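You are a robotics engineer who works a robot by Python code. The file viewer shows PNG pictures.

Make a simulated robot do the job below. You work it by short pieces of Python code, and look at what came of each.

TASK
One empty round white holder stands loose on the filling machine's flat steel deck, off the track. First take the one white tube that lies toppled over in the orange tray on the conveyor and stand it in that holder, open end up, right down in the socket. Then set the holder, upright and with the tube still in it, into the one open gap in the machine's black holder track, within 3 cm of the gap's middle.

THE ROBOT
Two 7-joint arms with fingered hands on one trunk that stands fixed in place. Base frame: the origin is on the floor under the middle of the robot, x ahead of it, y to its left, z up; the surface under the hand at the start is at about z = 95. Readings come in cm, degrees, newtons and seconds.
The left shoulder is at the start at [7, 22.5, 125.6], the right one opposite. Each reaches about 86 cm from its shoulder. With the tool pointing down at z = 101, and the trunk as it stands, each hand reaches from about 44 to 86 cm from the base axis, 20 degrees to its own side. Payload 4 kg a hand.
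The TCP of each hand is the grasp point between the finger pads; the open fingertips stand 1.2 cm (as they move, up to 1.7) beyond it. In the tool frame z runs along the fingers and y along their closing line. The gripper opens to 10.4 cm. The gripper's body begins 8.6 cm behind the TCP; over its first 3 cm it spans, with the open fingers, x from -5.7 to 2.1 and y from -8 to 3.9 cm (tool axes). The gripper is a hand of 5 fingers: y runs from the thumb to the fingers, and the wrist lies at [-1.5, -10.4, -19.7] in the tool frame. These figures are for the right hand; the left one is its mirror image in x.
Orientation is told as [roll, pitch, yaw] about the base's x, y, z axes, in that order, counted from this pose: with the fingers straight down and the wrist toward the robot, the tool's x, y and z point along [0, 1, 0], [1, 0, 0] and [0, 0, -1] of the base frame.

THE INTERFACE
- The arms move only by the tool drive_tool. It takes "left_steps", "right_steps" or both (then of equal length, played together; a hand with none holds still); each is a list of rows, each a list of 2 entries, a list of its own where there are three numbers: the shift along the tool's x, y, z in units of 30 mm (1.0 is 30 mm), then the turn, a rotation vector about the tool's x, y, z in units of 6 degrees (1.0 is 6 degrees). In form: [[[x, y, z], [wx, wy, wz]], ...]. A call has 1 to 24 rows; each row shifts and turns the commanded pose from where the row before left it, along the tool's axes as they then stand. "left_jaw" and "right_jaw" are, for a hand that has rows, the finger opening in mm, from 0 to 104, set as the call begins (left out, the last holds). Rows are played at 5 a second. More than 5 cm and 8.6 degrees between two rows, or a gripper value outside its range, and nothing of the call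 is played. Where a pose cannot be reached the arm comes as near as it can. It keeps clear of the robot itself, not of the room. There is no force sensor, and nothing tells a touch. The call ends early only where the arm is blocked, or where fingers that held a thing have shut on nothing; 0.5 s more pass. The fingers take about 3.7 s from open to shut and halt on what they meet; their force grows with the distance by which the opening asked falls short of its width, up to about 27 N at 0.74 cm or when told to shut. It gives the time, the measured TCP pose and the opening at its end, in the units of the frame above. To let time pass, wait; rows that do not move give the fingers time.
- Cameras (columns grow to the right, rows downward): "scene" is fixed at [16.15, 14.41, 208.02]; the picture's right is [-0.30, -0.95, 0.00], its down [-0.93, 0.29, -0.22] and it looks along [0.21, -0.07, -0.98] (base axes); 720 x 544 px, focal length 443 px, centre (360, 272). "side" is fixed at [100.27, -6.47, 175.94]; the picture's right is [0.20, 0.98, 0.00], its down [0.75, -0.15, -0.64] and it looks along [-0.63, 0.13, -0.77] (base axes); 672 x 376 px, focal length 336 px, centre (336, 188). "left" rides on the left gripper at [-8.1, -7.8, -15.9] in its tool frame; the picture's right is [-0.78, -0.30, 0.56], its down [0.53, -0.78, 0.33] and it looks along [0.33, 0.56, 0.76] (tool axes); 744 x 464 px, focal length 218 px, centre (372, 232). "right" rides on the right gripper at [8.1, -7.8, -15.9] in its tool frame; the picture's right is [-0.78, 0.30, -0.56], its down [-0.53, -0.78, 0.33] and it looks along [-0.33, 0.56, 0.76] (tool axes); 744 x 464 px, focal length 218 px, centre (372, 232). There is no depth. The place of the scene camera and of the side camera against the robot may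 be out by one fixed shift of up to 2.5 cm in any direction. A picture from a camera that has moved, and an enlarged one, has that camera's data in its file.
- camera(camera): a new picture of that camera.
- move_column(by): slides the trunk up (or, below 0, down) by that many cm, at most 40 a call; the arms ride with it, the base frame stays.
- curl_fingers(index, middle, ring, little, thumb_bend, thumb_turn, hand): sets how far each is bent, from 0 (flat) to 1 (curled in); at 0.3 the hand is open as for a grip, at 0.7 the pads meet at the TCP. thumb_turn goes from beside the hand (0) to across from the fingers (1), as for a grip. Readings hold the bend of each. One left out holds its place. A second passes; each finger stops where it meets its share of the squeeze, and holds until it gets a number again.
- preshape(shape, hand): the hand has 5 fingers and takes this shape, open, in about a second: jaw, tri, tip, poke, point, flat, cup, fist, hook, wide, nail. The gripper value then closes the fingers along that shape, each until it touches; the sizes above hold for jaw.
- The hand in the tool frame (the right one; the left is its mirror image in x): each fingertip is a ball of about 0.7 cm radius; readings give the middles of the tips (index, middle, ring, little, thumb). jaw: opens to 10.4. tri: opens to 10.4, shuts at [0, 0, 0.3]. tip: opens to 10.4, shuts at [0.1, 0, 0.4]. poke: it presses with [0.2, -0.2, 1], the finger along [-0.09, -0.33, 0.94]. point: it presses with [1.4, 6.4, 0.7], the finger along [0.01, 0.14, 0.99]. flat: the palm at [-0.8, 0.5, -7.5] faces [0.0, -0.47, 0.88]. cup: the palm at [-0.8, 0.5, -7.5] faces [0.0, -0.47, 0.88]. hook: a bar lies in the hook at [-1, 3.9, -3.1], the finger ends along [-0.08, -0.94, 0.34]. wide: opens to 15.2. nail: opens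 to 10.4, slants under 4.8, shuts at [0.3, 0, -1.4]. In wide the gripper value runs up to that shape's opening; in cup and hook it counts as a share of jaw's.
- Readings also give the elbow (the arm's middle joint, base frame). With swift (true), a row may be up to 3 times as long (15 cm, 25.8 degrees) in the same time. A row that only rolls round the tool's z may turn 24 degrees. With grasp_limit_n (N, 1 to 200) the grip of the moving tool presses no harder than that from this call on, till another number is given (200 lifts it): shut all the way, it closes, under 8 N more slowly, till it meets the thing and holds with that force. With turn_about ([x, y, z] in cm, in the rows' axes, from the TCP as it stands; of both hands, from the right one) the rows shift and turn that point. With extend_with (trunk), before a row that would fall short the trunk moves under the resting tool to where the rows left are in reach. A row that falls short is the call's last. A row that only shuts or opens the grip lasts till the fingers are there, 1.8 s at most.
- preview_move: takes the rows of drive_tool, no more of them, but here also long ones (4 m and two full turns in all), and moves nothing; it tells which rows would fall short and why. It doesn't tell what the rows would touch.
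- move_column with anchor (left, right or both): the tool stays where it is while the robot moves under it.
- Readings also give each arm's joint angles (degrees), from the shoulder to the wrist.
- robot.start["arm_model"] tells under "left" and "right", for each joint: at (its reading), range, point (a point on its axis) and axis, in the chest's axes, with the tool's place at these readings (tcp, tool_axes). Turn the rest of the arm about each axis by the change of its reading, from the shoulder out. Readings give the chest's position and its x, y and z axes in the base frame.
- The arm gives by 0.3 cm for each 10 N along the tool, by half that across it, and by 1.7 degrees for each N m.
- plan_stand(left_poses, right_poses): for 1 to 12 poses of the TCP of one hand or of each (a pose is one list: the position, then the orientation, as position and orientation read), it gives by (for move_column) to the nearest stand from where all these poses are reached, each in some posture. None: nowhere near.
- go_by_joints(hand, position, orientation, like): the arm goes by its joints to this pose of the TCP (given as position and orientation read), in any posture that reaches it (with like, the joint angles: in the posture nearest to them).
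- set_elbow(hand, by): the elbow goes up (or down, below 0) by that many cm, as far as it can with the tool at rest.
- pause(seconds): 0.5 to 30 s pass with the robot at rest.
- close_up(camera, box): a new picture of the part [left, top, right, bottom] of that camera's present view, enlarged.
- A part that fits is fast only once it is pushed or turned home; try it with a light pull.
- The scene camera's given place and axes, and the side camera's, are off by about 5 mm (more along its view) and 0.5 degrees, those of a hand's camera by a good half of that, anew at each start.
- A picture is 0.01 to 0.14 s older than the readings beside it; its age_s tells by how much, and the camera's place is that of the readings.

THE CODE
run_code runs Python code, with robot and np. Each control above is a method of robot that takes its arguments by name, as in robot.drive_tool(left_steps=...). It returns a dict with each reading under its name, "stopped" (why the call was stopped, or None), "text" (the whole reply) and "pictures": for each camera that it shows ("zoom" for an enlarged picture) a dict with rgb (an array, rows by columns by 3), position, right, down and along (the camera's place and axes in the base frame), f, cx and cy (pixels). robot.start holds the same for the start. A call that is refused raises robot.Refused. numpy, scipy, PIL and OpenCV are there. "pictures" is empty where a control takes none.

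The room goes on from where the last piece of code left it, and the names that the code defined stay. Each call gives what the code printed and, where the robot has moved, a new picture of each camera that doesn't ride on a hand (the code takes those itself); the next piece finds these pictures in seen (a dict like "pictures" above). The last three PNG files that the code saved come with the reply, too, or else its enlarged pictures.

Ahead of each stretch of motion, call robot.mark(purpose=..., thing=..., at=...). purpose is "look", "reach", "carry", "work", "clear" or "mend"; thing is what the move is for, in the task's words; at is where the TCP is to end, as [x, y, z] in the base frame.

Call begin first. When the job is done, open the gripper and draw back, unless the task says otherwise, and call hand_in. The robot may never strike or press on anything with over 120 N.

Request:
begin()

```text
The code runs in /workdir/runs/start0.
time: 0.0
left_position: [56.68, 12.74, 121.39]
left_orientation: [0.0, 0.0, 0.0]
left_grip_width: 10.38
left_shape: jaw
left_bend: [0.3, 0.3, 0.3, 0.3, 0.3, 0.97]
left_fingertips: [[-0.64, 5.78, 0.35], [1.05, 5.95, 0.39], [2.74, 6.0, 0.04], [4.36, 5.67, -1.84], [0.01, -5.86, 0.24]]
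left_joint angles: [85.7, 31.9, -55.6, 103.2, 57.8, -105.1, 56.2]
left_elbow: [35.89, 38.47, 124.51]
right_position: [54.96, -26.73, 127.42]
right_orientation: [-0.1, 0.0, 0.1]
right_grip_width: 10.37
right_shape: jaw
right_bend: [0.3, 0.3, 0.3, 0.3, 0.3, 0.97]
right_fingertips: [[0.58, 5.79, 0.34], [-1.1, 5.91, 0.42], [-2.8, 5.9, 0.0], [-4.29, 5.73, -1.93], [0.02, -5.93, 0.12]]
right_joint angles: [99.1, 53.3, -62.0, 101.7, -105.1, 97.9, -136.7]
right_elbow: [27.89, -47.96, 129.93]
trunk travel left (down, up): [-75.1, 18.9]
chest position: [-0.01, 0.08, 125.57]
chest axes: [[1.0, 0.0, -0.0002], [0.0, 1.0, 0.0001], [0.0002, -0.0001, 1.0]]
at 0 s; pictures: scene, side
```

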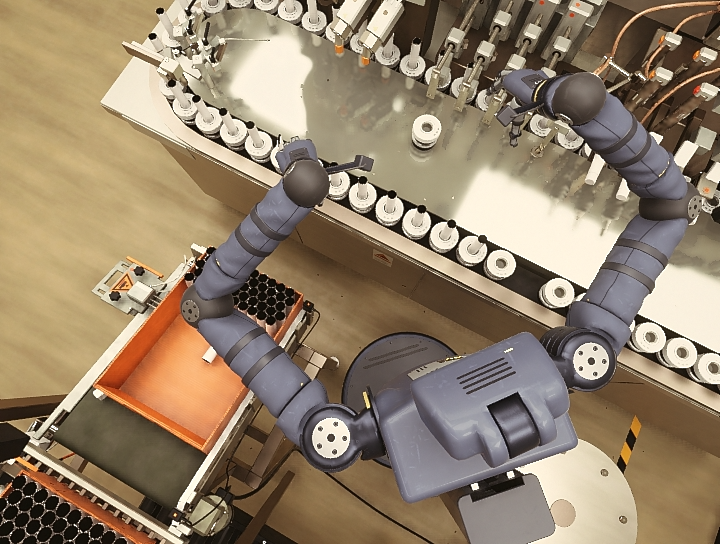

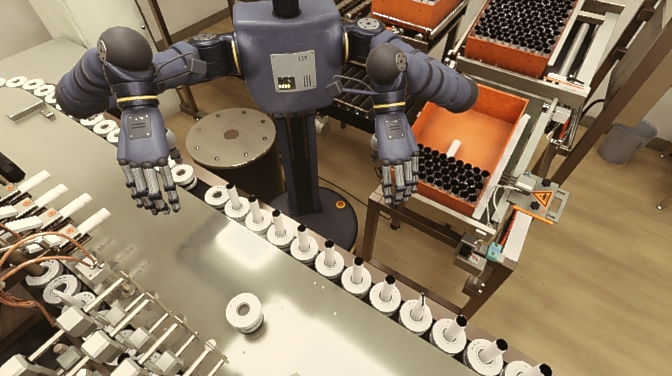

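```python
import json
print({k:(v if k not in('pictures','text') else None) for k,v in robot.start.items()})
from PIL import Image
def save(p,name): Image.fromarray(np.asarray(p['rgb']).astype('uint8')).save(name)
def zoom(cam,box,name):
    r=robot.close_up(camera=cam,box=box); p=r['pictures']['zoom']; save(p,name); return p
z1=zoom('scene',[150,270,300,383],'z1.png')
z2=zoom('side',[400,110,520,200],'z2.png')
z3=zoom('scene',[380,95,470,163],'z3.png')
for z in (z1,z2,z3): print({k:(v if k!='rgb' else v.shape) for k,v in z.items()})
```

```text
{'stopped': None, 'text': None, 'time': 0.0, 'left_position': [56.68, 12.74, 121.39], 'left_orientation': [0.0, 0.0, 0.0], 'left_grip_width': 10.38, 'left_shape': 'jaw', 'left_bend': [0.3, 0.3, 0.3, 0.3, 0.3, 0.97], 'left_fingertips': [[-0.64, 5.78, 0.35], [1.05, 5.95, 0.39], [2.74, 6.0, 0.04], [4.36, 5.67, -1.84], [0.01, -5.86, 0.24]], 'left_joint angles': [85.7, 31.9, -55.6, 103.2, 57.8, -105.1, 56.2], 'left_elbow': [35.89, 38.47, 124.51], 'right_position': [54.96, -26.73, 127.42], 'right_orientation': [-0.1, 0.0, 0.1], 'right_grip_width': 10.37, 'right_shape': 'jaw', 'right_bend': [0.3, 0.3, 0.3, 0.3, 0.3, 0.97], 'right_fingertips': [[0.58, 5.79, 0.34], [-1.1, 5.91, 0.42], [-2.8, 5.9, 0.0], [-4.29, 5.73, -1.93], [0.02, -5.93, 0.12]], 'right_joint angles': [99.1, 53.3, -62.0, 101.7, -105.1, 97.9, -136.7], 'right_elbow': [27.89, -47.96, 129.93], 'trunk travel left (down, up)': [-75.1, 18.9], 'chest position': [-0.01, 0.08, 125.57], 'chest axes': [[1.0, 0.0, -0.0002], [0.0, 1.0, 0.0001], [0.0002, -0.0001, 1.0]], 'pictures': None, 'arm_model': {'left': {'at': [85.66, 31.91, -55.55, 103.17, 57.78, -105.12, 56.2], 'range': [[-66.0, 170.0], [-23.0, 147.0], [-147.0, 147.0], [2.0, 144.0], [-164.0, 164.0], [-115.0, 115.0], [-172.0, 172.0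]], 'point': [[6.97, 15.51, 0.01], [6.97, 22.51, 0.01], [15.35, 27.74, -0.63], [35.86, 38.55, -1.05], [40.43, 31.3, 4.34], [46.16, 14.4, 15.55], [49.47, 14.4, 11.16]], 'axis': [[0.0, -1.0, 0.0001], [0.0755, 0.0001, 0.9971], [-0.8464, -0.5286, 0.0641], [0.2359, -0.4802, -0.8449], [-0.2719, 0.802, -0.5318], [-0.6635, -0.5565, -0.5001], [-0.602, 0.0002, 0.7985]], 'slides': [False, False, False, False, False, False, False], 'tcp': [56.61, 12.89, -4.17], 'tool_axes': [[0.0, 1.0, -0.0002], [1.0, 0.0, 0.0002], [0.0002, -0.0002, -1.0]]}, 'right': {'at': [99.07, 53.32, -62.0, 101.67, -105.07, 97.92, -136.73], 'range': [[-66.0, 170.0], [-23.0, 147.0], [-147.0, 147.0], [2.0, 144.0], [-164.0, 164.0], [-115.0, 115.0], [-172.0, 172.0]], 'point': [[6.97, -15.49, 0.01], [6.97, -22.49, 0.01], [12.81, -30.43, 0.94], [27.69, -47.9, 4.27], [33.99, -42.53, 10.09], [44.38, -28.22, 21.57], [47.69, -28.22, 17.17]], 'axis': [[0.0, -1.0, 0.0001], [0.1579, -0.0001, -0.9875], [0.5899, -0.802, 0.0944], [-0.5111, -0.2804, 0.8125], [0.4929, 0.6788, 0.5443], [-0.547, 0.7283, -0.4127], [0.6022, -0.0001, -0.7983]], 'slides': [False, False, False, False, False, False, False], 'tcp': [54.83, -26.72, 1.85], 'tool_axes': [[0.0002, 1.0, 0.0], [1.0, -0.0002, 0.0005], [0.0005, 0.0, -1.0]]}}}
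{'position': array([ 16.15,  14.41, 208.02]), 'right': array([-0.2995, -0.9541,  0.    ]), 'down': array([-0.9313,  0.2924, -0.2171]), 'along': array([ 0.2071, -0.065 , -0.9762]), 'f': 2124.3, 'cx': 1008.0, 'cy': 10.4, 'age_s': 0.052, 'rgb': (544, 720, 3)}
{'position': array([100.27,  -6.47, 175.94]), 'right': array([0.2012, 0.9796, 0.    ]), 'down': array([ 0.7518, -0.1544, -0.641 ]), 'along': array([-0.6279,  0.129 , -0.7675]), 'f': 1402.7, 'cx': -182.0, 'cy': 325.9, 'age_s': 0.025, 'rgb': (376, 672, 3)}
{'position': array([ 16.15,  14.41, 208.02]), 'right': array([-0.2995, -0.9541,  0.    ]), 'down': array([-0.9313,  0.2924, -0.2171]), 'along': array([ 0.2071, -0.065 , -0.9762]), 'f': 3540.6, 'cx': -160.0, 'cy': 1416.0, 'age_s': 0.052, 'rgb': (544, 720, 3)}
at 0 s; pictures: z1.png, z2.png, z3.png
```

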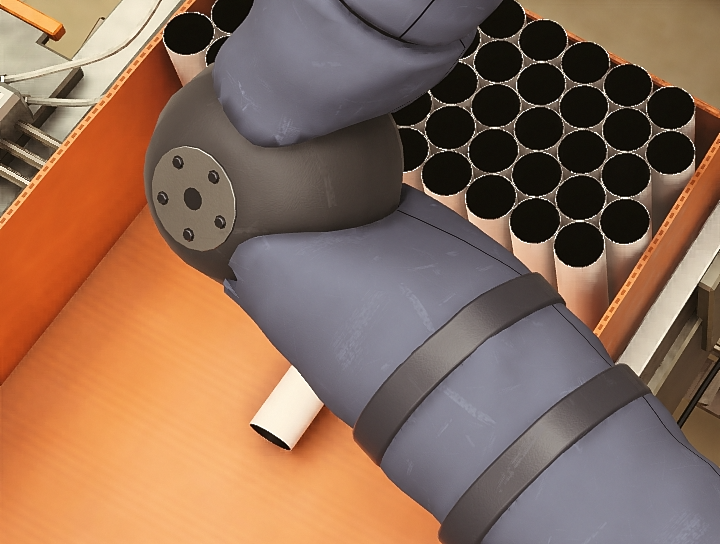

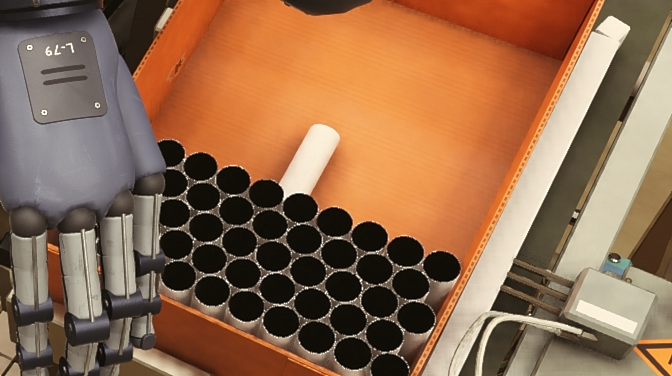

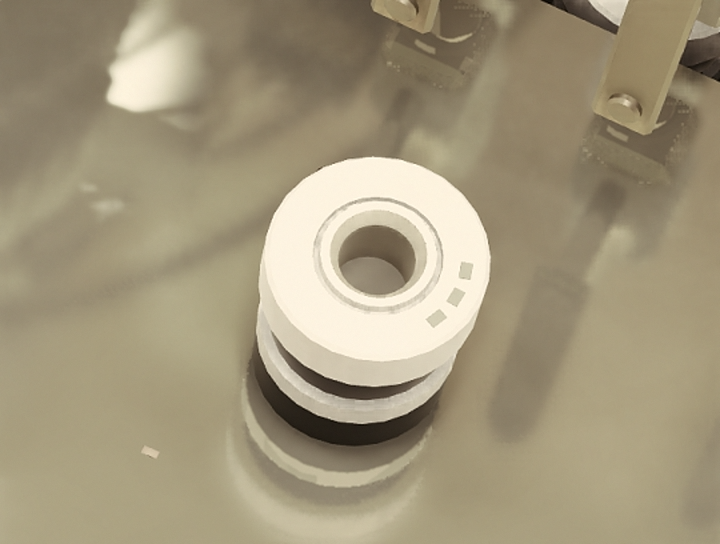

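```python
z4=zoom('side',[205,280,295,345],'z4.png')
z5=zoom('scene',[440,220,600,340],'z5.png')
z6=zoom('side',[150,150,290,240],'z6.png')
for z in (z4,z5,z6): print({k:(v if k!='rgb' else v.shape) for k,v in z.items()})
```

```text
{'position': array([100.27,  -6.47, 175.94]), 'right': array([0.2012, 0.9796, 0.    ]), 'down': array([ 0.7518, -0.1544, -0.641 ]), 'along': array([-0.6279,  0.129 , -0.7675]), 'f': 1942.1, 'cx': 833.5, 'cy': -532.2, 'age_s': 0.025, 'rgb': (376, 672, 3)}
{'position': array([ 16.15,  14.41, 208.02]), 'right': array([-0.2995, -0.9541,  0.    ]), 'down': array([-0.9313,  0.2924, -0.2171]), 'along': array([ 0.2071, -0.065 , -0.9762]), 'f': 1991.6, 'cx': -360.0, 'cy': 236.0, 'age_s': 0.052, 'rgb': (544, 720, 3)}
{'position': array([100.27,  -6.47, 175.94]), 'right': array([0.2012, 0.9796, 0.    ]), 'down': array([ 0.7518, -0.1544, -0.641 ]), 'along': array([-0.6279,  0.129 , -0.7675]), 'f': 1402.7, 'cx': 820.6, 'cy': 158.8, 'age_s': 0.025, 'rgb': (376, 672, 3)}
at 0 s; pictures: z4.png, z5.png, z6.png
```

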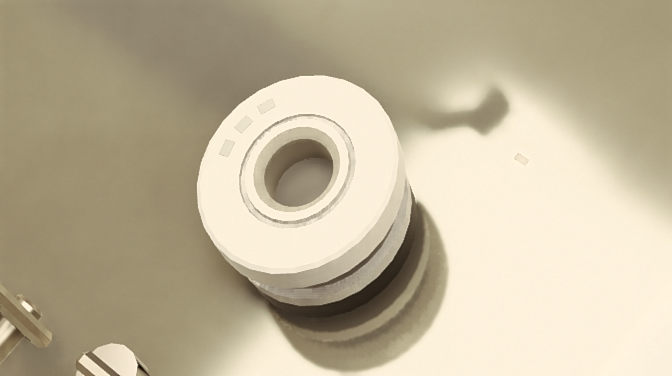

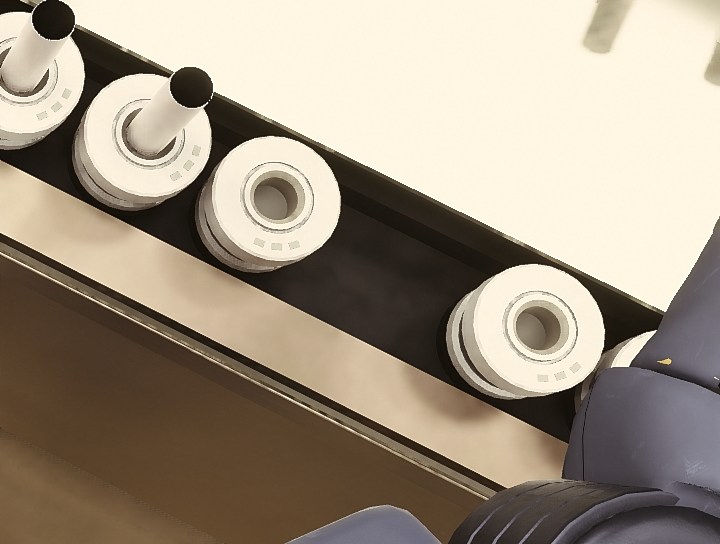

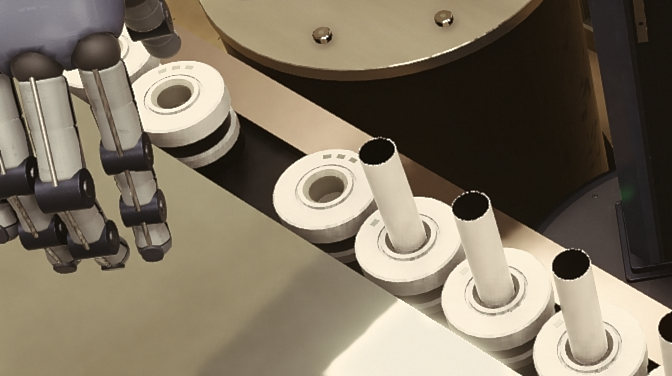

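```python
L0=robot.camera(camera='left')['pictures']['left']; save(L0,'l0.png')
R0=robot.camera(camera='right')['pictures']['right']; save(R0,'r0.png')
z7=zoom('scene',[60,220,340,480],'z7.png')
for z in (L0,R0,z7): print({k:(v if k!='rgb' else v.shape) for k,v in z.items()})
```

```text
{'position': array([ 48.86,   4.81, 137.28]), 'right': array([-0.2961, -0.7752, -0.558 ]), 'down': array([-0.7771,  0.5352, -0.331 ]), 'along': array([ 0.5553,  0.3355, -0.7609]), 'f': 218.3, 'cx': 372.0, 'cy': 232.0, 'age_s': 0.036, 'rgb': (464, 744, 3)}
{'position': array([ 47.03, -18.61, 143.35]), 'right': array([ 0.2967, -0.7752,  0.5576]), 'down': array([-0.7764, -0.5358, -0.3317]), 'along': array([ 0.556 , -0.3345, -0.7609]), 'f': 218.3, 'cx': 372.0, 'cy': 232.0, 'age_s': 0.03, 'rgb': (464, 744, 3)}
{'position': array([ 16.15,  14.41, 208.02]), 'right': array([-0.2995, -0.9541,  0.    ]), 'down': array([-0.9313,  0.2924, -0.2171]), 'along': array([ 0.2071, -0.065 , -0.9762]), 'f': 926.0, 'cx': 694.8, 'cy': 108.8, 'age_s': 0.052, 'rgb': (544, 720, 3)}
at 0 s; pictures: l0.png, r0.png, z7.png
```

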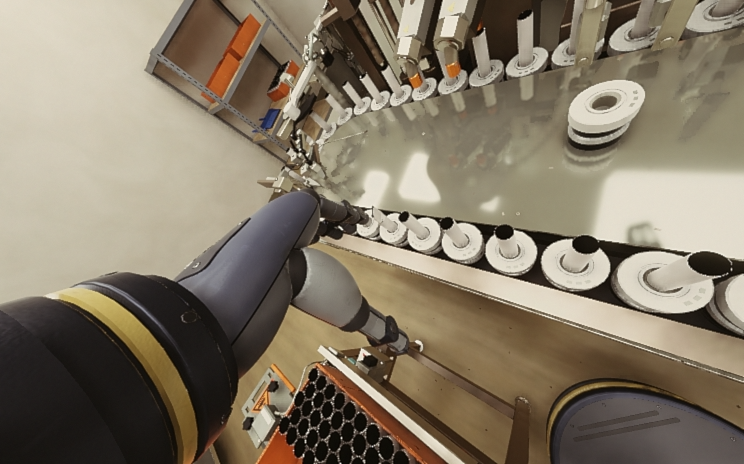

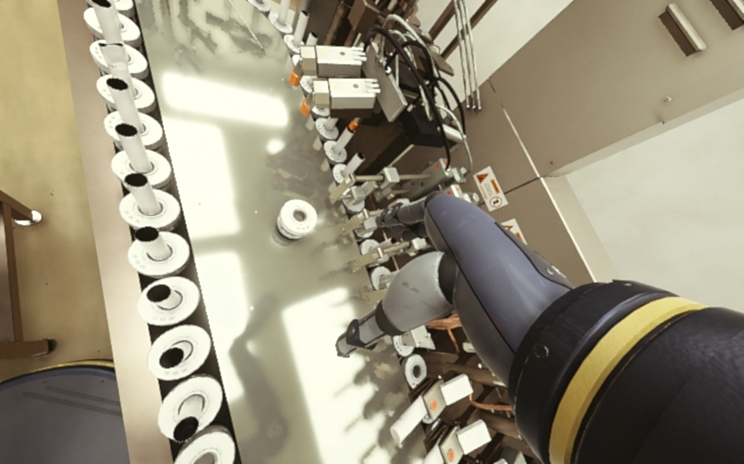

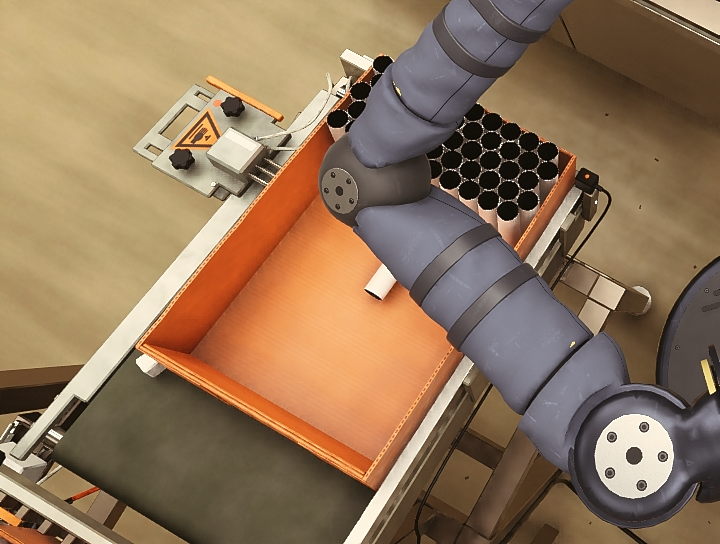

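```python
from scipy.spatial.transform import Rotation as Rot
np.set_printoptions(precision=2,suppress=True,linewidth=160)
def ray(p,u,v):
    d=np.array(p['along'])+np.array(p['right'])*(u-p['cx'])/p['f']+np.array(p['down'])*(v-p['cy'])/p['f']
    return np.array(p['position'],float),d/np.linalg.norm(d)
def tri(*obs):
    A=np.zeros((3,3));b=np.zeros(3);rs=[]
    for p,u,v in obs:
        o,d=ray(p,u,v);M=np.eye(3)-np.outer(d,d);A+=M;b+=M@o;rs.append((o,M))
    x=np.linalg.solve(A,b)
    return x,np.array([np.linalg.norm(M@(x-o)) for o,M in rs])
def onz(p,u,v,z):
    o,d=ray(p,u,v);return o+d*(z-o[2])/d[2]
def proj(p,X):
    d=np.array(X,float)-np.array(p['position']);w=d@np.array(p['along'])
    return np.stack([p['cx']+p['f']*(d@np.array(p['right']))/w,p['cy']+p['f']*(d@np.array(p['down']))/w],-1)
zl=zoom('left',[550,65,670,175],'zl.png')
zr=zoom('right',[255,185,345,255],'zr.png')
zl2=zoom('left',[260,345,450,464],'zl2.png')
print(tri((z3,378,254),(z4,297,169)))
print(tri((z1,271,437),(z2,324,133)))
```

```text
(array([ 70.26, -20.92, 103.23]), array([0.09, 0.09]))
(array([ 28.99,  48.03, 102.42]), array([0., 0.]))
at 0 s; pictures: zl.png, zr.png, zl2.png
```

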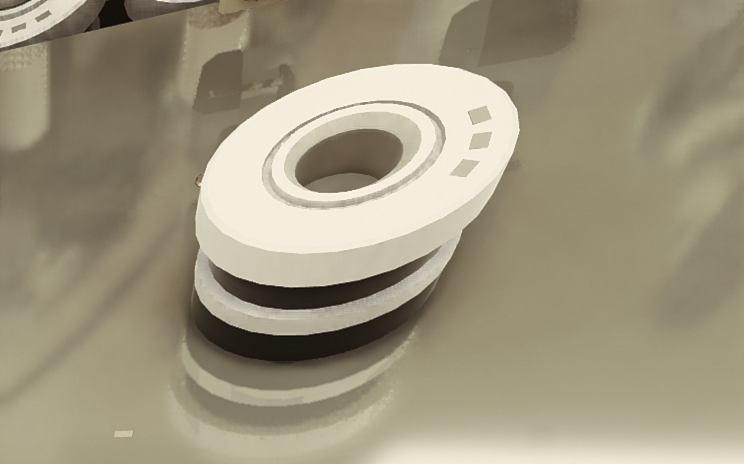

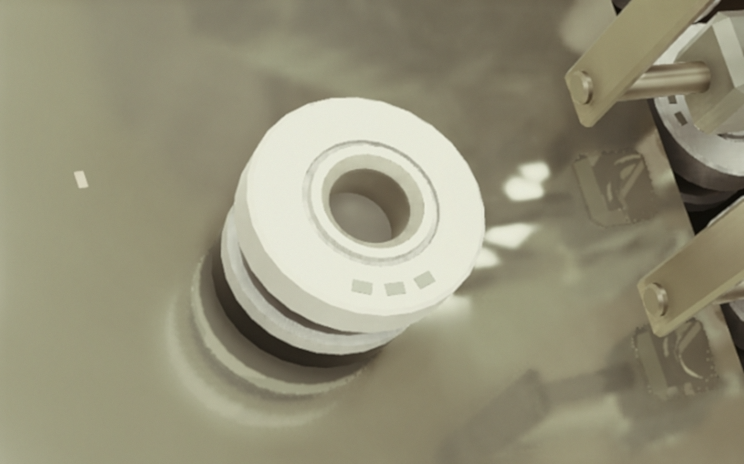

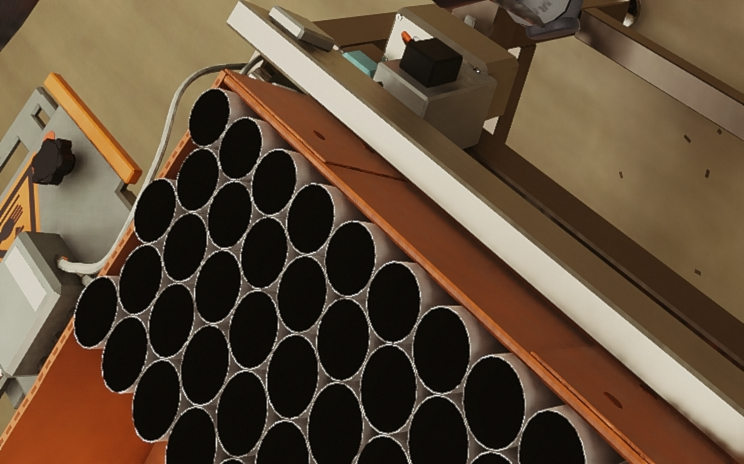

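```python
S=[(466,271),(456,297),(436,318),(150,452),(378,254)]
D=[(227,148),(243,124),(266,105),(521,159),(297,169)]
Lp=[(480,115),(481,140),(465,168),(123,433),(355,152)]
Rp=[(425,280),(394,289),(362,287),(81,179),(373,201)]
for s,d,l,r in zip(S,D,Lp,Rp):
    a=tri((z3,*s),(z4,*d)); b=tri((zl,*l),(zr,*r)); print(a,b,b[0]-a[0])
# track holders
print(tri((z5,279,196),(z6,326,185)),tri((z5,541,326),(z6,173,94)))
print('tube top',tri((z5,191,87),(z6,377,151)),tri((z5,52,20),(z6,471,205)))
```

```text
(array([ 68.87, -23.51, 103.11]), array([0.08, 0.08])) (array([ 69.36, -23.  , 101.22]), array([0., 0.])) [ 0.48  0.51 -1.9 ]
(array([ 68.07, -22.89, 103.15]), array([0.07, 0.07])) (array([ 68.51, -22.33, 101.28]), array([0.03, 0.03])) [ 0.44  0.56 -1.86]
(array([ 67.52, -22.  , 103.21]), array([0.06, 0.06])) (array([ 68.  , -21.48, 101.24]), array([0.02, 0.02])) [ 0.47  0.51 -1.97]
(array([ 68.95, -13.22,  96.59]), array([0.09, 0.09])) (array([ 69.41, -12.61,  94.59]), array([0.07, 0.07])) [ 0.46  0.61 -1.99]
(array([ 70.26, -20.92, 103.23]), array([0.09, 0.09])) (array([ 70.58, -20.36, 101.51]), array([0.01, 0.01])) [ 0.33  0.56 -1.72]
(array([ 30.96, -28.65,  97.04]), array([0.01, 0.01])) (array([ 19.47, -40.17,  96.97]), array([0.12, 0.12]))
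tube top (array([ 36.73, -22.87, 106.15]), array([0.04, 0.04])) (array([ 42.47, -17.07, 106.15]), array([0.04, 0.04]))
at 0 s; pictures: none, as the robot has not moved
```

```python
OFF=np.array([0.45,0.55,-1.9])
def fix(p):
    p=dict(p)
    if not p.get('fixed'):
        p['position']=np.array(p['position'])+OFF; p['fixed']=True
    return p
z1,z2,z3,z4,z5,z6,z7=[fix(z) for z in (z1,z2,z3,z4,z5,z6,z7)]
def zoom(cam,box,name=None):
    r=robot.close_up(camera=cam,box=[int(round(b)) for b in box]); p=r['pictures']['zoom']
    if cam in('scene','side'): p=fix(p)
    if name: save(p,name)
    return p
a1=zoom('side',[380,70,570,230],'a1.png')
a2=zoom('scene',[185,335,245,380],'a2.png')
a3=zoom('side',[425,130,485,165],'a3.png')
```

```text
at 0 s; pictures: a1.png, a2.png, a3.png
```

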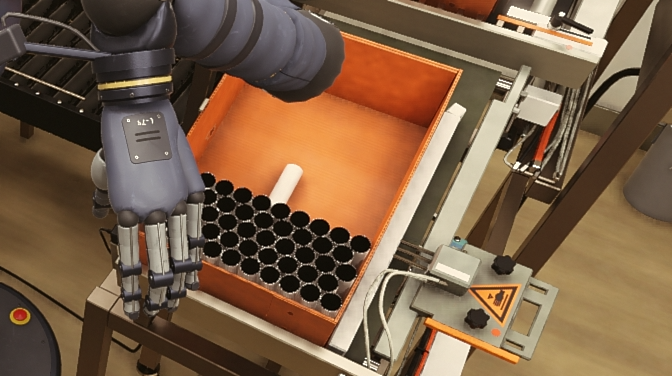

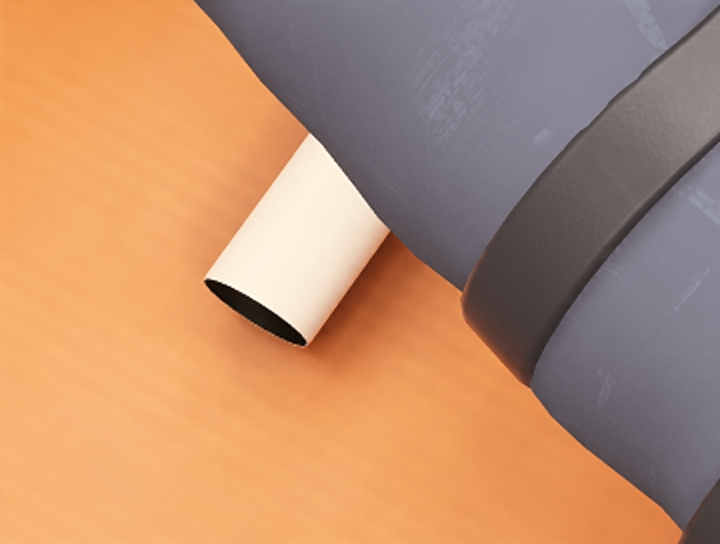

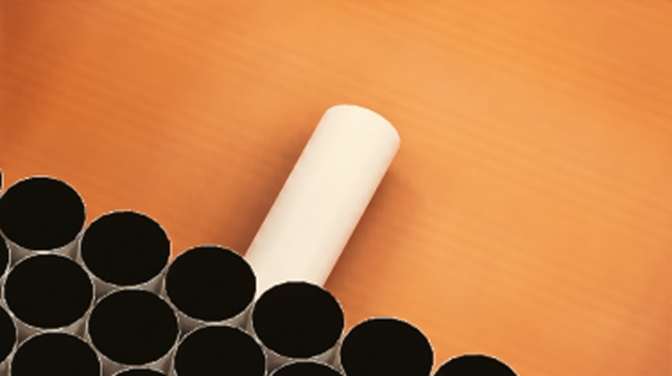

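```python
E,res=tri((a2,256,313),(a3,363,128));print('open end',E,res)
def plane(p,a,b):
    o,d1=ray(p,*a);_,d2=ray(p,*b);n=np.cross(d1,d2);return n/np.linalg.norm(n)
n1=plane(a2,(204,281),(309,133))+plane(a2,(308,347),(389,232))
n2=plane(a3,(326,110),(245,256))+plane(a3,(400,145),(324,286))
ax=np.cross(n1,n2);ax/=np.linalg.norm(ax);print('axis',ax, 'angle between planes',np.degrees(np.arccos(n1@n2/4)))
print('dia',np.linalg.norm(onz(a2,204,281,E[2])-onz(a2,308,347,E[2])))
print('horizontal axis est', onz(a2,309,133,E[2])-onz(a2,204,281,E[2]), onz(a3,245,256,E[2])-onz(a3,326,110,E[2]))
print('back-left top',tri((z7,137,346),(a1,461,70)))
print('front-left top',tri((z7,385,55),(a1,335,322)), tri((zl2,222,69),(a1,335,322)))
print('back-left floor',tri((z7,190,354),(a1,428,128)))
for z in(100,105,110):
  print(z,onz(z7,372,487,z),onz(z7,576,157,z),onz(z1,580,243,z))
```

```text
open end [ 29.46  48.67 100.48] [0.04 0.04]
axis [-0.68  0.67  0.31] angle between planes 24.124334234912286
dia 2.4702473816159856
horizontal axis est [ 2.17 -2.61  0.  ] [ 5.38 -4.95  0.  ]
back-left top (array([ 29.85,  66.98, 114.27]), array([0.02, 0.02]))
front-left top (array([ 55.73,  40.79, 102.09]), array([0.23, 0.23])) (array([ 55.92,  40.92, 102.5 ]), array([0.13, 0.13]))
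back-left floor (array([ 28.83,  67.57, 104.01]), array([0., 0.]))
100 [  9.74  53.53 100.  ] [ 37.78  22.76 100.  ] [ 34.16  31.86 100.  ]
105 [ 10.06  51.71 105.  ] [ 36.78  22.4  105.  ] [ 33.33  31.06 105.  ]
110 [ 10.38  49.89 110.  ] [ 35.78  22.03 110.  ] [ 32.51  30.27 110.  ]
at 0 s; pictures: none, as the robot has not moved
```

```python
s18,c18=np.sin(np.radians(18)),np.cos(np.radians(18));q=np.sqrt(.5)
U=np.array([-q*c18,q*c18,s18]);V=np.array([q,q,0]);N=np.array([q*s18,-q*s18,c18])
TR=np.stack([U,V,N])
def tf(X): return TR@(np.array(X)-E)
def onpl(p,u,v,P,n):
    o,d=ray(p,u,v);return o+d*((P-o)@n)/(d@n)
print('BL top',tf([29.85,66.98,114.27]),'FL top',tf([55.8,40.85,102.3]),'BL floor',tf([28.83,67.57,104.01]))
Prim=np.array([29.85,66.98,114.27])
print('BR top',tf(onpl(z7,372,487,Prim,N)),onpl(z7,372,487,Prim,N),'FR top',tf(onpl(z7,576,157,Prim,N)),onpl(z7,576,157,Prim,N))
print('corner tube',tri((z1,187,33),(z2,442,266),(zl2,96,311)), tf(tri((z1,187,33),(z2,442,266),(zl2,96,311))[0]))
Pt=tri((z1,187,33),(z2,442,266))[0]
for px in [(442,266),(405,251),(370,236),(335,221),(300,207),(266,193),(233,179),(200,166),(169,152)]:
    print(tf(onpl(z2,*px,Pt,N)))
for px in [(580,243),(535,220),(490,196),(446,173)]:
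    print(' s',tf(onpl(z1,*px,Pt,N)))
b1=zoom('scene',[408,110,448,150],'b1.png')
b2=zoom('left',[580,80,630,125],'b2.png')
b3=zoom('left',[530,220,744,330],'b3.png')
```

```text
BL top [16.31 13.22  9.2 ] FL top [-22.41  13.1    9.19] BL floor [14.22 12.92 -0.91]
BR top [ 16.69 -13.55   9.2 ] [ 10.67  48.3  114.39] FR top [-22.23 -12.89   9.2 ] [ 37.3   22.59 102.36]
corner tube (array([ 48.5 ,  46.29, 106.45]), array([0.07, 0.1 , 0.12])) [-12.56  11.78  10.36]
[-12.59  11.84  10.26]
[-12.6    9.39  10.26]
[-12.56   7.01  10.26]
[-12.52   4.58  10.26]
[-12.54   2.14  10.26]
[-12.54  -0.29  10.26]
[-12.51  -2.7   10.26]
[-12.54  -5.13  10.26]
[-12.45  -7.5   10.26]
 s [-12.63 -10.02  10.26]
 s [-12.59  -7.6   10.26]
 s [-12.58  -5.14  10.26]
 s [-12.56  -2.74  10.26]
at 0 s; pictures: b1.png, b2.png, b3.png
```

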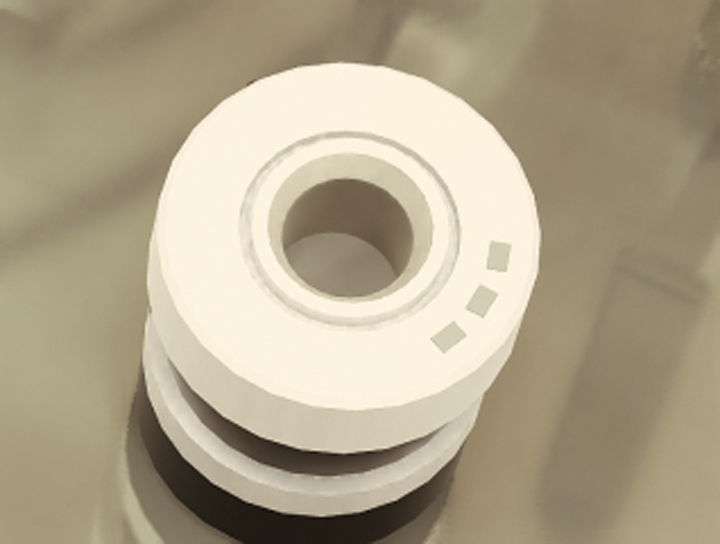

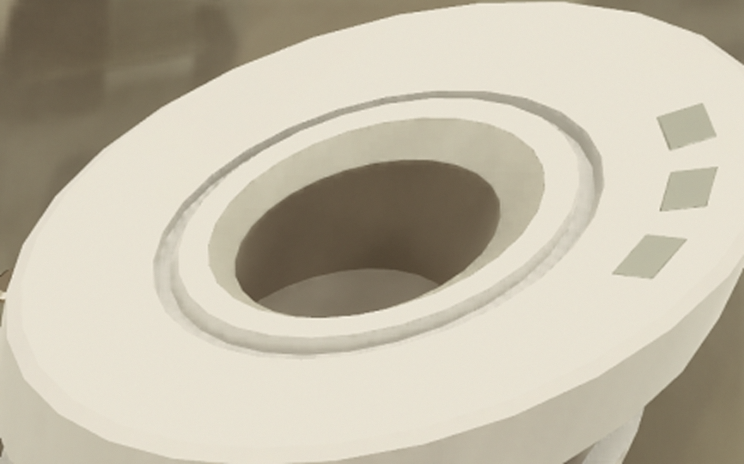

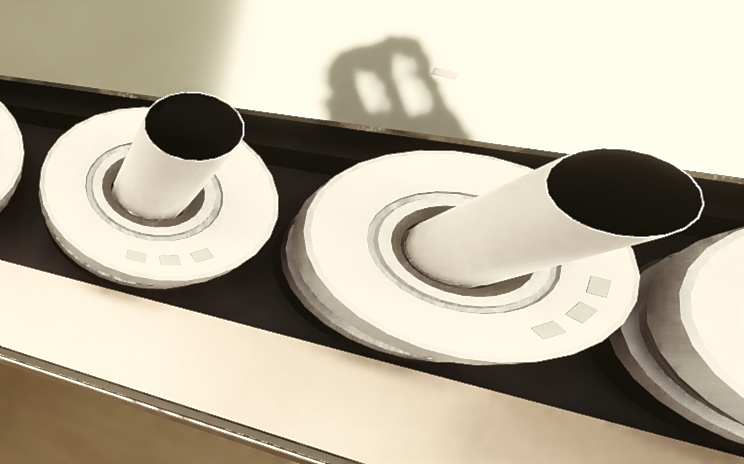

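```python
c1=zoom('scene',[480,235,590,325],'c1.png')
c2=zoom('right',[60,230,300,464],'c2.png')
c3=zoom('side',[165,160,245,215],'c3.png')
zt=101.3
for nm,a,b in [('outer',(158,232),(541,240)),('chamfer',(267,227),(434,227)),('bore',(283,238),(413,238))]:
    A,B=onz(b1,*a,zt),onz(b1,*b,zt);print(nm,(A+B)/2,np.linalg.norm(A-B))
```

```text
outer [ 70.56 -20.41 101.3 ] 7.364422990521694
chamfer [ 70.73 -20.5  101.3 ] 3.2138642281410412
bore [ 70.53 -20.37 101.3 ] 2.500714044476448
at 0 s; pictures: c1.png, c2.png, c3.png
```

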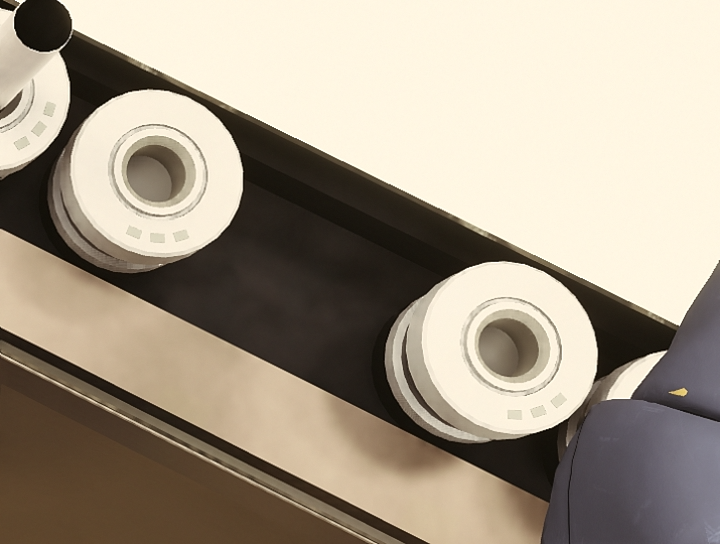

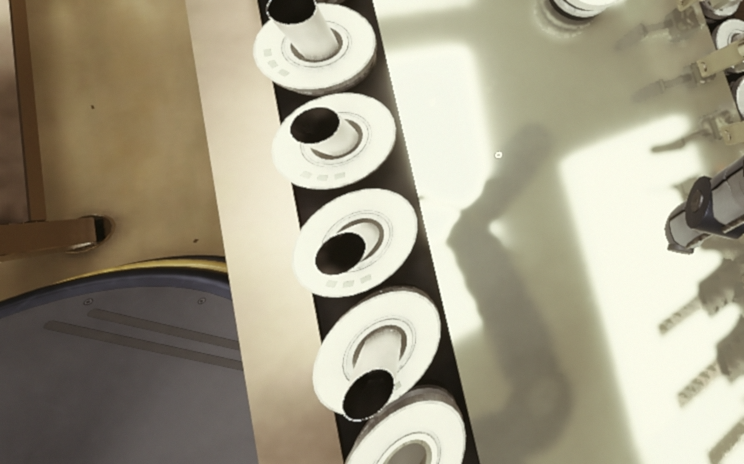

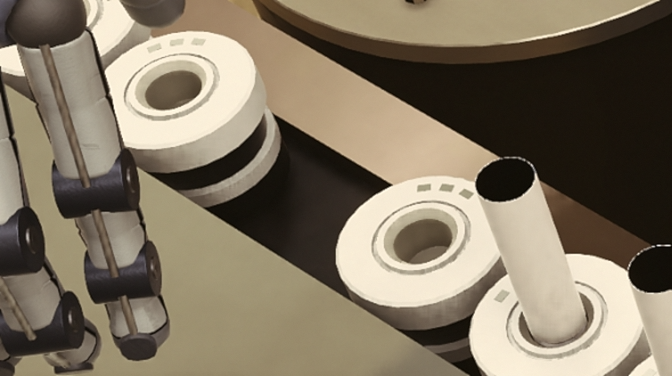

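```python
Ha=tri((c1,160,170),(c3,420,232));Hb=tri((c1,513,340),(c3,176,83));print(Ha,Hb)
G=(Ha[0]+Hb[0])/2;Tt=(Ha[0]-Hb[0]);print(G,np.linalg.norm(Tt));Tt/=np.linalg.norm(Tt);print(Tt)
Tt=np.array([q,q,0]);W=np.array([q,-q,0])
def line2(*obs):
    A=[];b=[]
    for p,u,v in obs:
        o,d=ray(p,u,v);o2=np.array([(o-G)@W,o[2]]);d2=np.array([d@W,d[2]]);n=np.array([-d2[1],d2[0]]);n/=np.linalg.norm(n);A.append(n);b.append(n@o2)
    x=np.linalg.lstsq(np.array(A),np.array(b),rcond=None)[0];return x,np.array(A)@x-b
print('deck edge',line2((c1,360,170),(c3,280,255),(c2,423,220),(b3,330,123)))
print('ledge inner',line2((c1,280,363),(c3,330,150),(c2,319,320),(b3,230,322)))
print('ledge outer',line2((c1,200,438),(c3,400,100),(c2,228,280),(b3,150,388)))
for px in [(350,172),(330,207),(320,220)]:
    for z in (88.5,90,92,94): print(px,z,(onz(c1,*px,z)-G)@W)
# holder profile: silhouettes
from PIL import ImageDraw
def circ(C,r,n=np.array([0,0,1.])):
    a=np.cross(n,[1,0,0.]);a/=np.linalg.norm(a);b=np.cross(n,a);t=np.linspace(0,2*np.pi,73)
    return np.array(C)+r*(np.outer(np.cos(t),a)+np.outer(np.sin(t),b))
def draw(p,curves,name,col='red'):
    im=Image.fromarray(np.asarray(p['rgb']).astype('uint8'));d=ImageDraw.Draw(im)
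    for c in curves:
        uv=proj(p,c);d.line([tuple(x) for x in uv],fill=col,width=1)
    im.save(name)
H=np.array([70.68,-20.42,101.3])
cs=[circ(H,3.65),circ(H,1.6),circ(H+[0,0,-.6],1.27),circ(H+[0,0,-2.5],1.27),circ(H+[0,0,-1.9],3.7),circ(H+[0,0,-3.7],3.7),circ(H+[0,0,-4.6],3.7),circ(H+[0,0,-6.5],3.7)]
draw(zl,cs,'o1.png');draw(z4,cs,'o2.png');draw(zr,cs,'o3.png')
```

```text
(array([ 31.39, -28.1 ,  95.27]), array([0.08, 0.08])) (array([ 20.08, -39.43,  95.4 ]), array([0.01, 0.01]))
[ 25.74 -33.77  95.33] 16.008119074305256
[ 0.71  0.71 -0.01]
deck edge (array([ 4.08, 94.61]), array([-0.06,  0.01, -0.03,  0.08]))
ledge inner (array([-3.69, 89.42]), array([-0.16, -0.01, -0.07,  0.24]))
ledge outer (array([-7.96, 89.14]), array([ 0.17,  0.04,  0.05, -0.25]))
(350, 172) 88.5 6.32306204756386
(350, 172) 90 5.720608406991682
(350, 172) 92 4.917336886228772
(350, 172) 94 4.114065365465867
(330, 207) 88.5 4.401945990121832
(330, 207) 90 3.8239922142509273
(330, 207) 92 3.0533871797563705
(330, 207) 94 2.2827821452618244
(320, 220) 88.5 3.6376118042694183
(320, 220) 90 3.0694055311937647
(320, 220) 92 2.3117971670929
(320, 220) 94 1.5541888029920274
at 0 s; pictures: o1.png, o2.png, o3.png
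```

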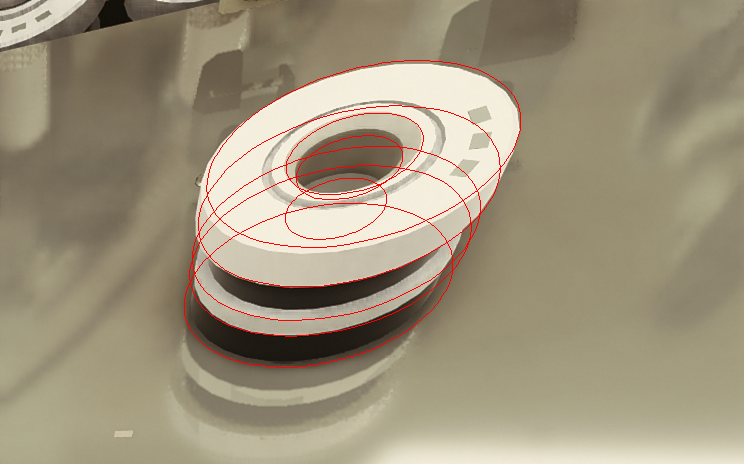

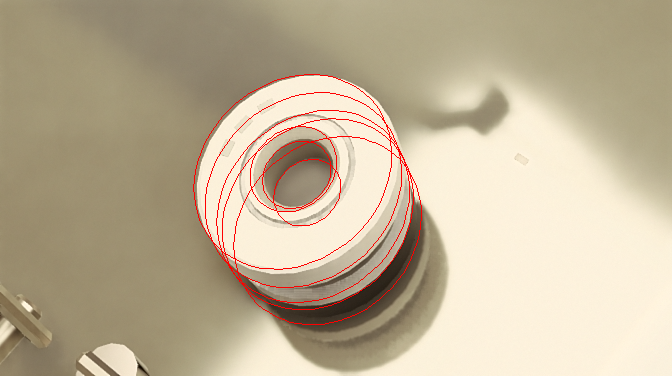

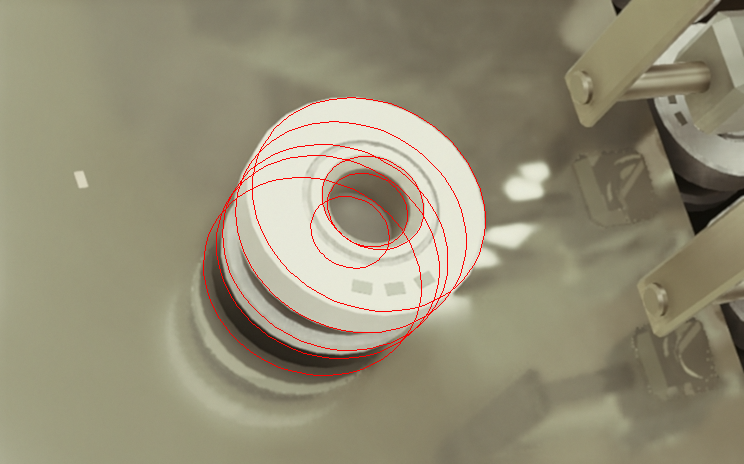

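```python
print('brackets',tri((z3,623,106),(zr,655,299)),tri((z3,400,8),(zr,581,86)))
from scipy.optimize import least_squares
AM=robot.start['arm_model']
R00=np.array([[0,1,0],[1,0,0],[0,0,-1.]]).T
def Rof(rpy): return Rot.from_euler('xyz',rpy,degrees=True).as_matrix()@R00
def rpy(R): return Rot.from_matrix(R@R00.T).as_euler('xyz',degrees=True)
def fk(h,qd,cz=125.57):
    m=AM[h];R=np.eye(3);t=np.zeros(3);pts=[]
    for i in range(7):
        p=np.array(m['point'][i]);a=np.array(m['axis'][i]);a=a/np.linalg.norm(a)
        pts.append(R@p+t)
        Ri=Rot.from_rotvec(a*np.radians(qd[i]-m['at'][i])).as_matrix()
        t=t+R@(p-Ri@p);R=R@Ri
    c=np.array([0,0,cz])
    return R@np.array(m['tcp'])+t+c,R@np.array(m['tool_axes']).T,np.array(pts)+c
def ik(h,P,R,q0,cz=125.57,w=0.003):
    rg=np.array(AM[h]['range']);q0=np.clip(q0,rg[:,0]+1,rg[:,1]-1)
    def f(x):
        p,r,_=fk(h,x,cz);return np.r_[p-P,20*Rot.from_matrix(r@R.T).as_rotvec(),w*(x-q0)]
    s=least_squares(f,q0,bounds=(rg[:,0],rg[:,1]));return s.x,np.linalg.norm(s.fun[:6])
def frame(x,z):
    z=np.array(z,float);z/=np.linalg.norm(z);x=np.array(x,float);x-=z*(x@z);x/=np.linalg.norm(x);return np.stack([x,np.cross(z,x),z],1)
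def pickR(al,sg):  # sg=+1: option A (x toward closed end)
    a=np.radians(al);return frame(sg*(-U*np.cos(a)+N*np.sin(a)),-N*np.cos(a)-U*np.sin(a))
def insR(al,psi,sg):
    a=np.radians(al);h=np.array([np.cos(np.radians(psi)),np.sin(np.radians(psi)),0]);Z=np.array([0,0,1.])
    return frame(sg*(-Z*np.cos(a)-h*np.sin(a)),h*np.cos(a)-Z*np.sin(a))
def interp(P0,R0,P1,R1,n):
    rv=Rot.from_matrix(R1@R0.T).as_rotvec()
    return [(P0+(P1-P0)*t,Rot.from_rotvec(rv*t).as_matrix()@R0) for t in np.linspace(0,1,n+1)[1:]]
qL=np.array(robot.start['left_joint angles']);PL=np.array(robot.start['left_position']);RL=Rof(robot.start['left_orientation'])
Pg=E-2.7*U+0.7*N
for cz in(125.57,140):
 for sg,psi in((1,-60),(-1,0)):
    print('--- cz',cz,'sg',sg, rpy(pickR(25,sg)),rpy(insR(25,psi,sg)))
    x=qL.copy();P,R=PL+[0,0,cz-125.57],RL
    for nm,P1,R1 in [('above',Pg+[0,0,18],pickR(25,sg)),('grasp',Pg,pickR(25,sg)),('above',Pg+[0,0,18],pickR(25,sg)),('preins',H+[0,0,16],insR(25,psi,sg)),('ins',H+[0,0,6.5],insR(25,psi,sg))]:
        em=0
        for p,r in interp(P,R,P1,R1,10): x,e=ik('left',p,r,x,cz);em=max(em,e)
        P,R=P1,R1;pts=fk('left',x,cz)[2];print(nm,x.round(0),round(em,2),round(e,2),'elbow',pts[3],'wrist',pts[5])
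```

```text
brackets (array([ 73.42, -30.  , 101.29]), array([0.01, 0.01])) (array([ 78.91, -24.09, 101.62]), array([0.06, 0.06]))
--- cz 125.57 sg 1 [   7.    0. -135.] [-65.   0.  30.]
above [  11.  104.   -3.   94.  139. -115. -124.] 0.1 0.02 elbow [  7.38  54.52 133.83] wrist [ 38.15  54.73 138.07]
grasp [  12.   96.  -27.   98.  126.  -95. -135.] 0.0 0.0 elbow [  8.23  55.43 128.3 ] wrist [ 38.17  54.73 120.07]
above [  10.  107.   -5.   94.  141. -113. -126.] 0.0 0.0 elbow [  7.26  54.16 135.12] wrist [ 38.17  54.73 138.07]
preins [-66. 147.  57. 104. 164.  21.  27.] 21.51 21.51 elbow [ 33.53  39.08 136.21] wrist [ 48.99  14.7  124.75]
ins [-66. 147.  51. 106. 164.  22.  28.] 24.03 24.03 elbow [ 33.54  39.19 136.03] wrist [ 47.96  15.88 121.41]
--- cz 125.57 sg -1 [-7.  0. 45.] [ 65.   0. -90.]
above [ 79. 119. -53. 137.  82. -83.  69.] 0.0 0.0 elbow [ -6.92  52.24 129.59] wrist [ 21.29  42.07 137.71]
grasp [ 73. 118. -94. 142.  42. -58.  89.] 0.0 0.0 elbow [ -6.27  52.55 129.5 ] wrist [ 21.28  42.07 119.71]
above [ 79. 118. -53. 137.  82. -84.  69.] 0.0 0.0 elbow [ -6.85  52.3  129.42] wrist [ 21.28  42.07 137.71]
preins [ 94.  -5. -94.  63.  41. -32. -15.] 1.8 0.0 elbow [ 39.63  17.84 127.71] wrist [ 53.44  -9.97 127.  ]
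ins [ 82.  -5. -94.  61.  25. -29.  -8.] 0.0 0.0 elbow [ 39.34  17.46 121.15] wrist [ 53.44  -9.97 117.5 ]
--- cz 140 sg 1 [   7.    0. -135.] [-65.   0.  30.]
above [  38.   95.  -45.   98.  125. -102. -131.] 0.0 0.0 elbow [  7.35  55.52 141.81] wrist [ 38.17  54.73 138.07]
grasp [  28.   82.  -56.   87.  115.  -85. -142.] 0.0 0.0 elbow [ 10.89  54.94 134.92] wrist [ 38.17  54.73 120.07]
above [  38.   95.  -45.   98.  125. -102. -131.] 0.0 0.0 elbow [  7.35  55.52 141.83] wrist [ 38.17  54.73 138.07]
preins [ 48. -14. -47.  58. 164.  42. -61.] 1.18 0.03 elbow [ 31.42  12.91 119.94] wrist [ 52.36  -9.63 124.24]
ins [ 44. -17. -47.  43. 148.  28. -47.] 0.0 0.0 elbow [ 29.67  11.2  118.8 ] wrist [ 52.38  -9.61 114.77]
--- cz 140 sg -1 [-7.  0. 45.] [ 65.   0. -90.]
above [ 59. 122. -76. 143.  50. -55.  90.] 0.09 0.0 elbow [ -6.21  51.6  148.56] wrist [ 21.29  42.07 137.71]
grasp [  56.  100. -108.  128.    5.  -50.  123.] 0.0 0.0 elbow [  3.61  55.37 141.52] wrist [ 21.28  42.07 119.71]
above [ 58. 122. -75. 143.  50. -55.  90.] 0.0 0.0 elbow [ -6.12  51.56 148.82] wrist [ 21.28  42.07 137.7 ]
preins [ 79.  -7. -98.  57.  16. -26.   1.] 3.28 0.0 elbow [ 38.85  16.67 133.5 ] wrist [ 53.44  -9.97 127.  ]
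ins [ 65. -11. -93.  43.  -3. -17.   6.] 0.0 0.0 elbow [ 36.    14.05 126.64] wrist [ 53.44  -9.97 117.5 ]
at 0 s; pictures: none, as the robot has not moved
```

```python
def rows_of(P,R,poses):
    rows=[]
    for p,r in poses:
        rows.append([[float(v) for v in R.T@(p-P)/3],[float(v) for v in np.degrees(Rot.from_matrix(R.T@r).as_rotvec())/6]]);P,R=p,r
    return rows
def Rz(d): return Rot.from_euler('z',d,degrees=True).as_matrix()
for al,psi in((22,-60),(22,-45),(22,-75)):
    Rp_,Ri_=pickR(al,1),insR(al,psi,1)
    poses=interp(PL,RL,Pg+14*N+3*U,Rp_,5)+[(Pg,Rp_),(Pg+15*N+2*U,Rp_)]
    a,b=rpy(Rp_),rpy(Ri_)
    P0=poses[-1][0];P1=H+[0,0,16]
    for t in np.linspace(0,1,15)[1:]:
        poses.append((P0+(P1-P0)*t+np.array([6,0,3])*np.sin(np.pi*t),Rof(a+(b-a)*t)))
    poses.append((H+[0,0,6.5],Ri_))
    r=robot.preview_move(left_steps=rows_of(PL,RL,poses));print(al,psi,r['text']);print({k:v for k,v in r.items() if k!='text'})
```

```text
22 -60 left hand would fall short: row 5, 7, 20, 21, 22 (row 5: joint 6 at its end (1 is at the shoulder); short by 2.8 cm and 10.0 degrees; another posture of the arm reaches the last pose; with extend_with the robot looks for a place from which the rows are in reach)
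left fingertips at the last pose, as now bent (base frame): [[75.9, -17.8, 108.3], [75.7, -17.3, 106.7], [75.3, -16.3, 105.2], [73.9, -14.5, 104.5], [65.6, -23.4, 107.7]]
{'stopped': None, 'left hand would fall short': 'row 5, 7, 20, 21, 22 (row 5: joint 6 at its end (1 is at the shoulder); short by 2.8 cm and 10.0 degrees; another posture of the arm reaches the last pose; with extend_with the robot looks for a place from which the rows are in reach)', 'left fingertips at the last pose, as now bent (base frame)': [[75.9, -17.8, 108.3], [75.7, -17.3, 106.7], [75.3, -16.3, 105.2], [73.9, -14.5, 104.5], [65.6, -23.4, 107.7]], 'pictures': {}}
22 -45 left hand would fall short: row 5, 7, 19, 20, 21, 22 (row 5: joint 6 at its end (1 is at the shoulder); short by 2.8 cm and 10.0 degrees; another posture of the arm reaches the last pose; with extend_with the robot looks for a place from which the rows are in reach)
left fingertips at the last pose, as now bent (base frame): [[75.1, -16.5, 108.2], [74.8, -16.1, 106.6], [74.1, -15.3, 105.2], [72.3, -13.9, 104.5], [66.6, -24.6, 107.7]]
{'stopped': None, 'left hand would fall short': 'row 5, 7, 19, 20, 21, 22 (row 5: joint 6 at its end (1 is at the shoulder); short by 2.8 cm and 10.0 degrees; another posture of the arm reaches the last pose; with extend_with the robot looks for a place from which the rows are in reach)', 'left fingertips at the last pose, as now bent (base frame)': [[75.1, -16.5, 108.2], [74.8, -16.1, 106.6], [74.1, -15.3, 105.2], [72.3, -13.9, 104.5], [66.6, -24.6, 107.7]], 'pictures': {}}
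22 -75 left hand would fall short: row 5, 7, 21, 22 (row 5: joint 6 at its end (1 is at the shoulder); short by 2.8 cm and 10.0 degrees; another posture of the arm reaches the last pose; with extend_with the robot looks for a place from which the rows are in reach)
left fingertips at the last pose, as now bent (base frame): [[76.4, -19.3, 108.2], [76.3, -18.7, 106.6], [76.1, -17.7, 105.2], [75.3, -15.6, 104.5], [65.0, -22.0, 107.7]]
{'stopped': None, 'left hand would fall short': 'row 5, 7, 21, 22 (row 5: joint 6 at its end (1 is at the shoulder); short by 2.8 cm and 10.0 degrees; another posture of the arm reaches the last pose; with extend_with the robot looks for a place from which the rows are in reach)', 'left fingertips at the last pose, as now bent (base frame)': [[76.4, -19.3, 108.2], [76.3, -18.7, 106.6], [76.1, -17.7, 105.2], [75.3, -15.6, 104.5], [65.0, -22.0, 107.7]], 'pictures': {}}
at 0 s; pictures: scene, side
```

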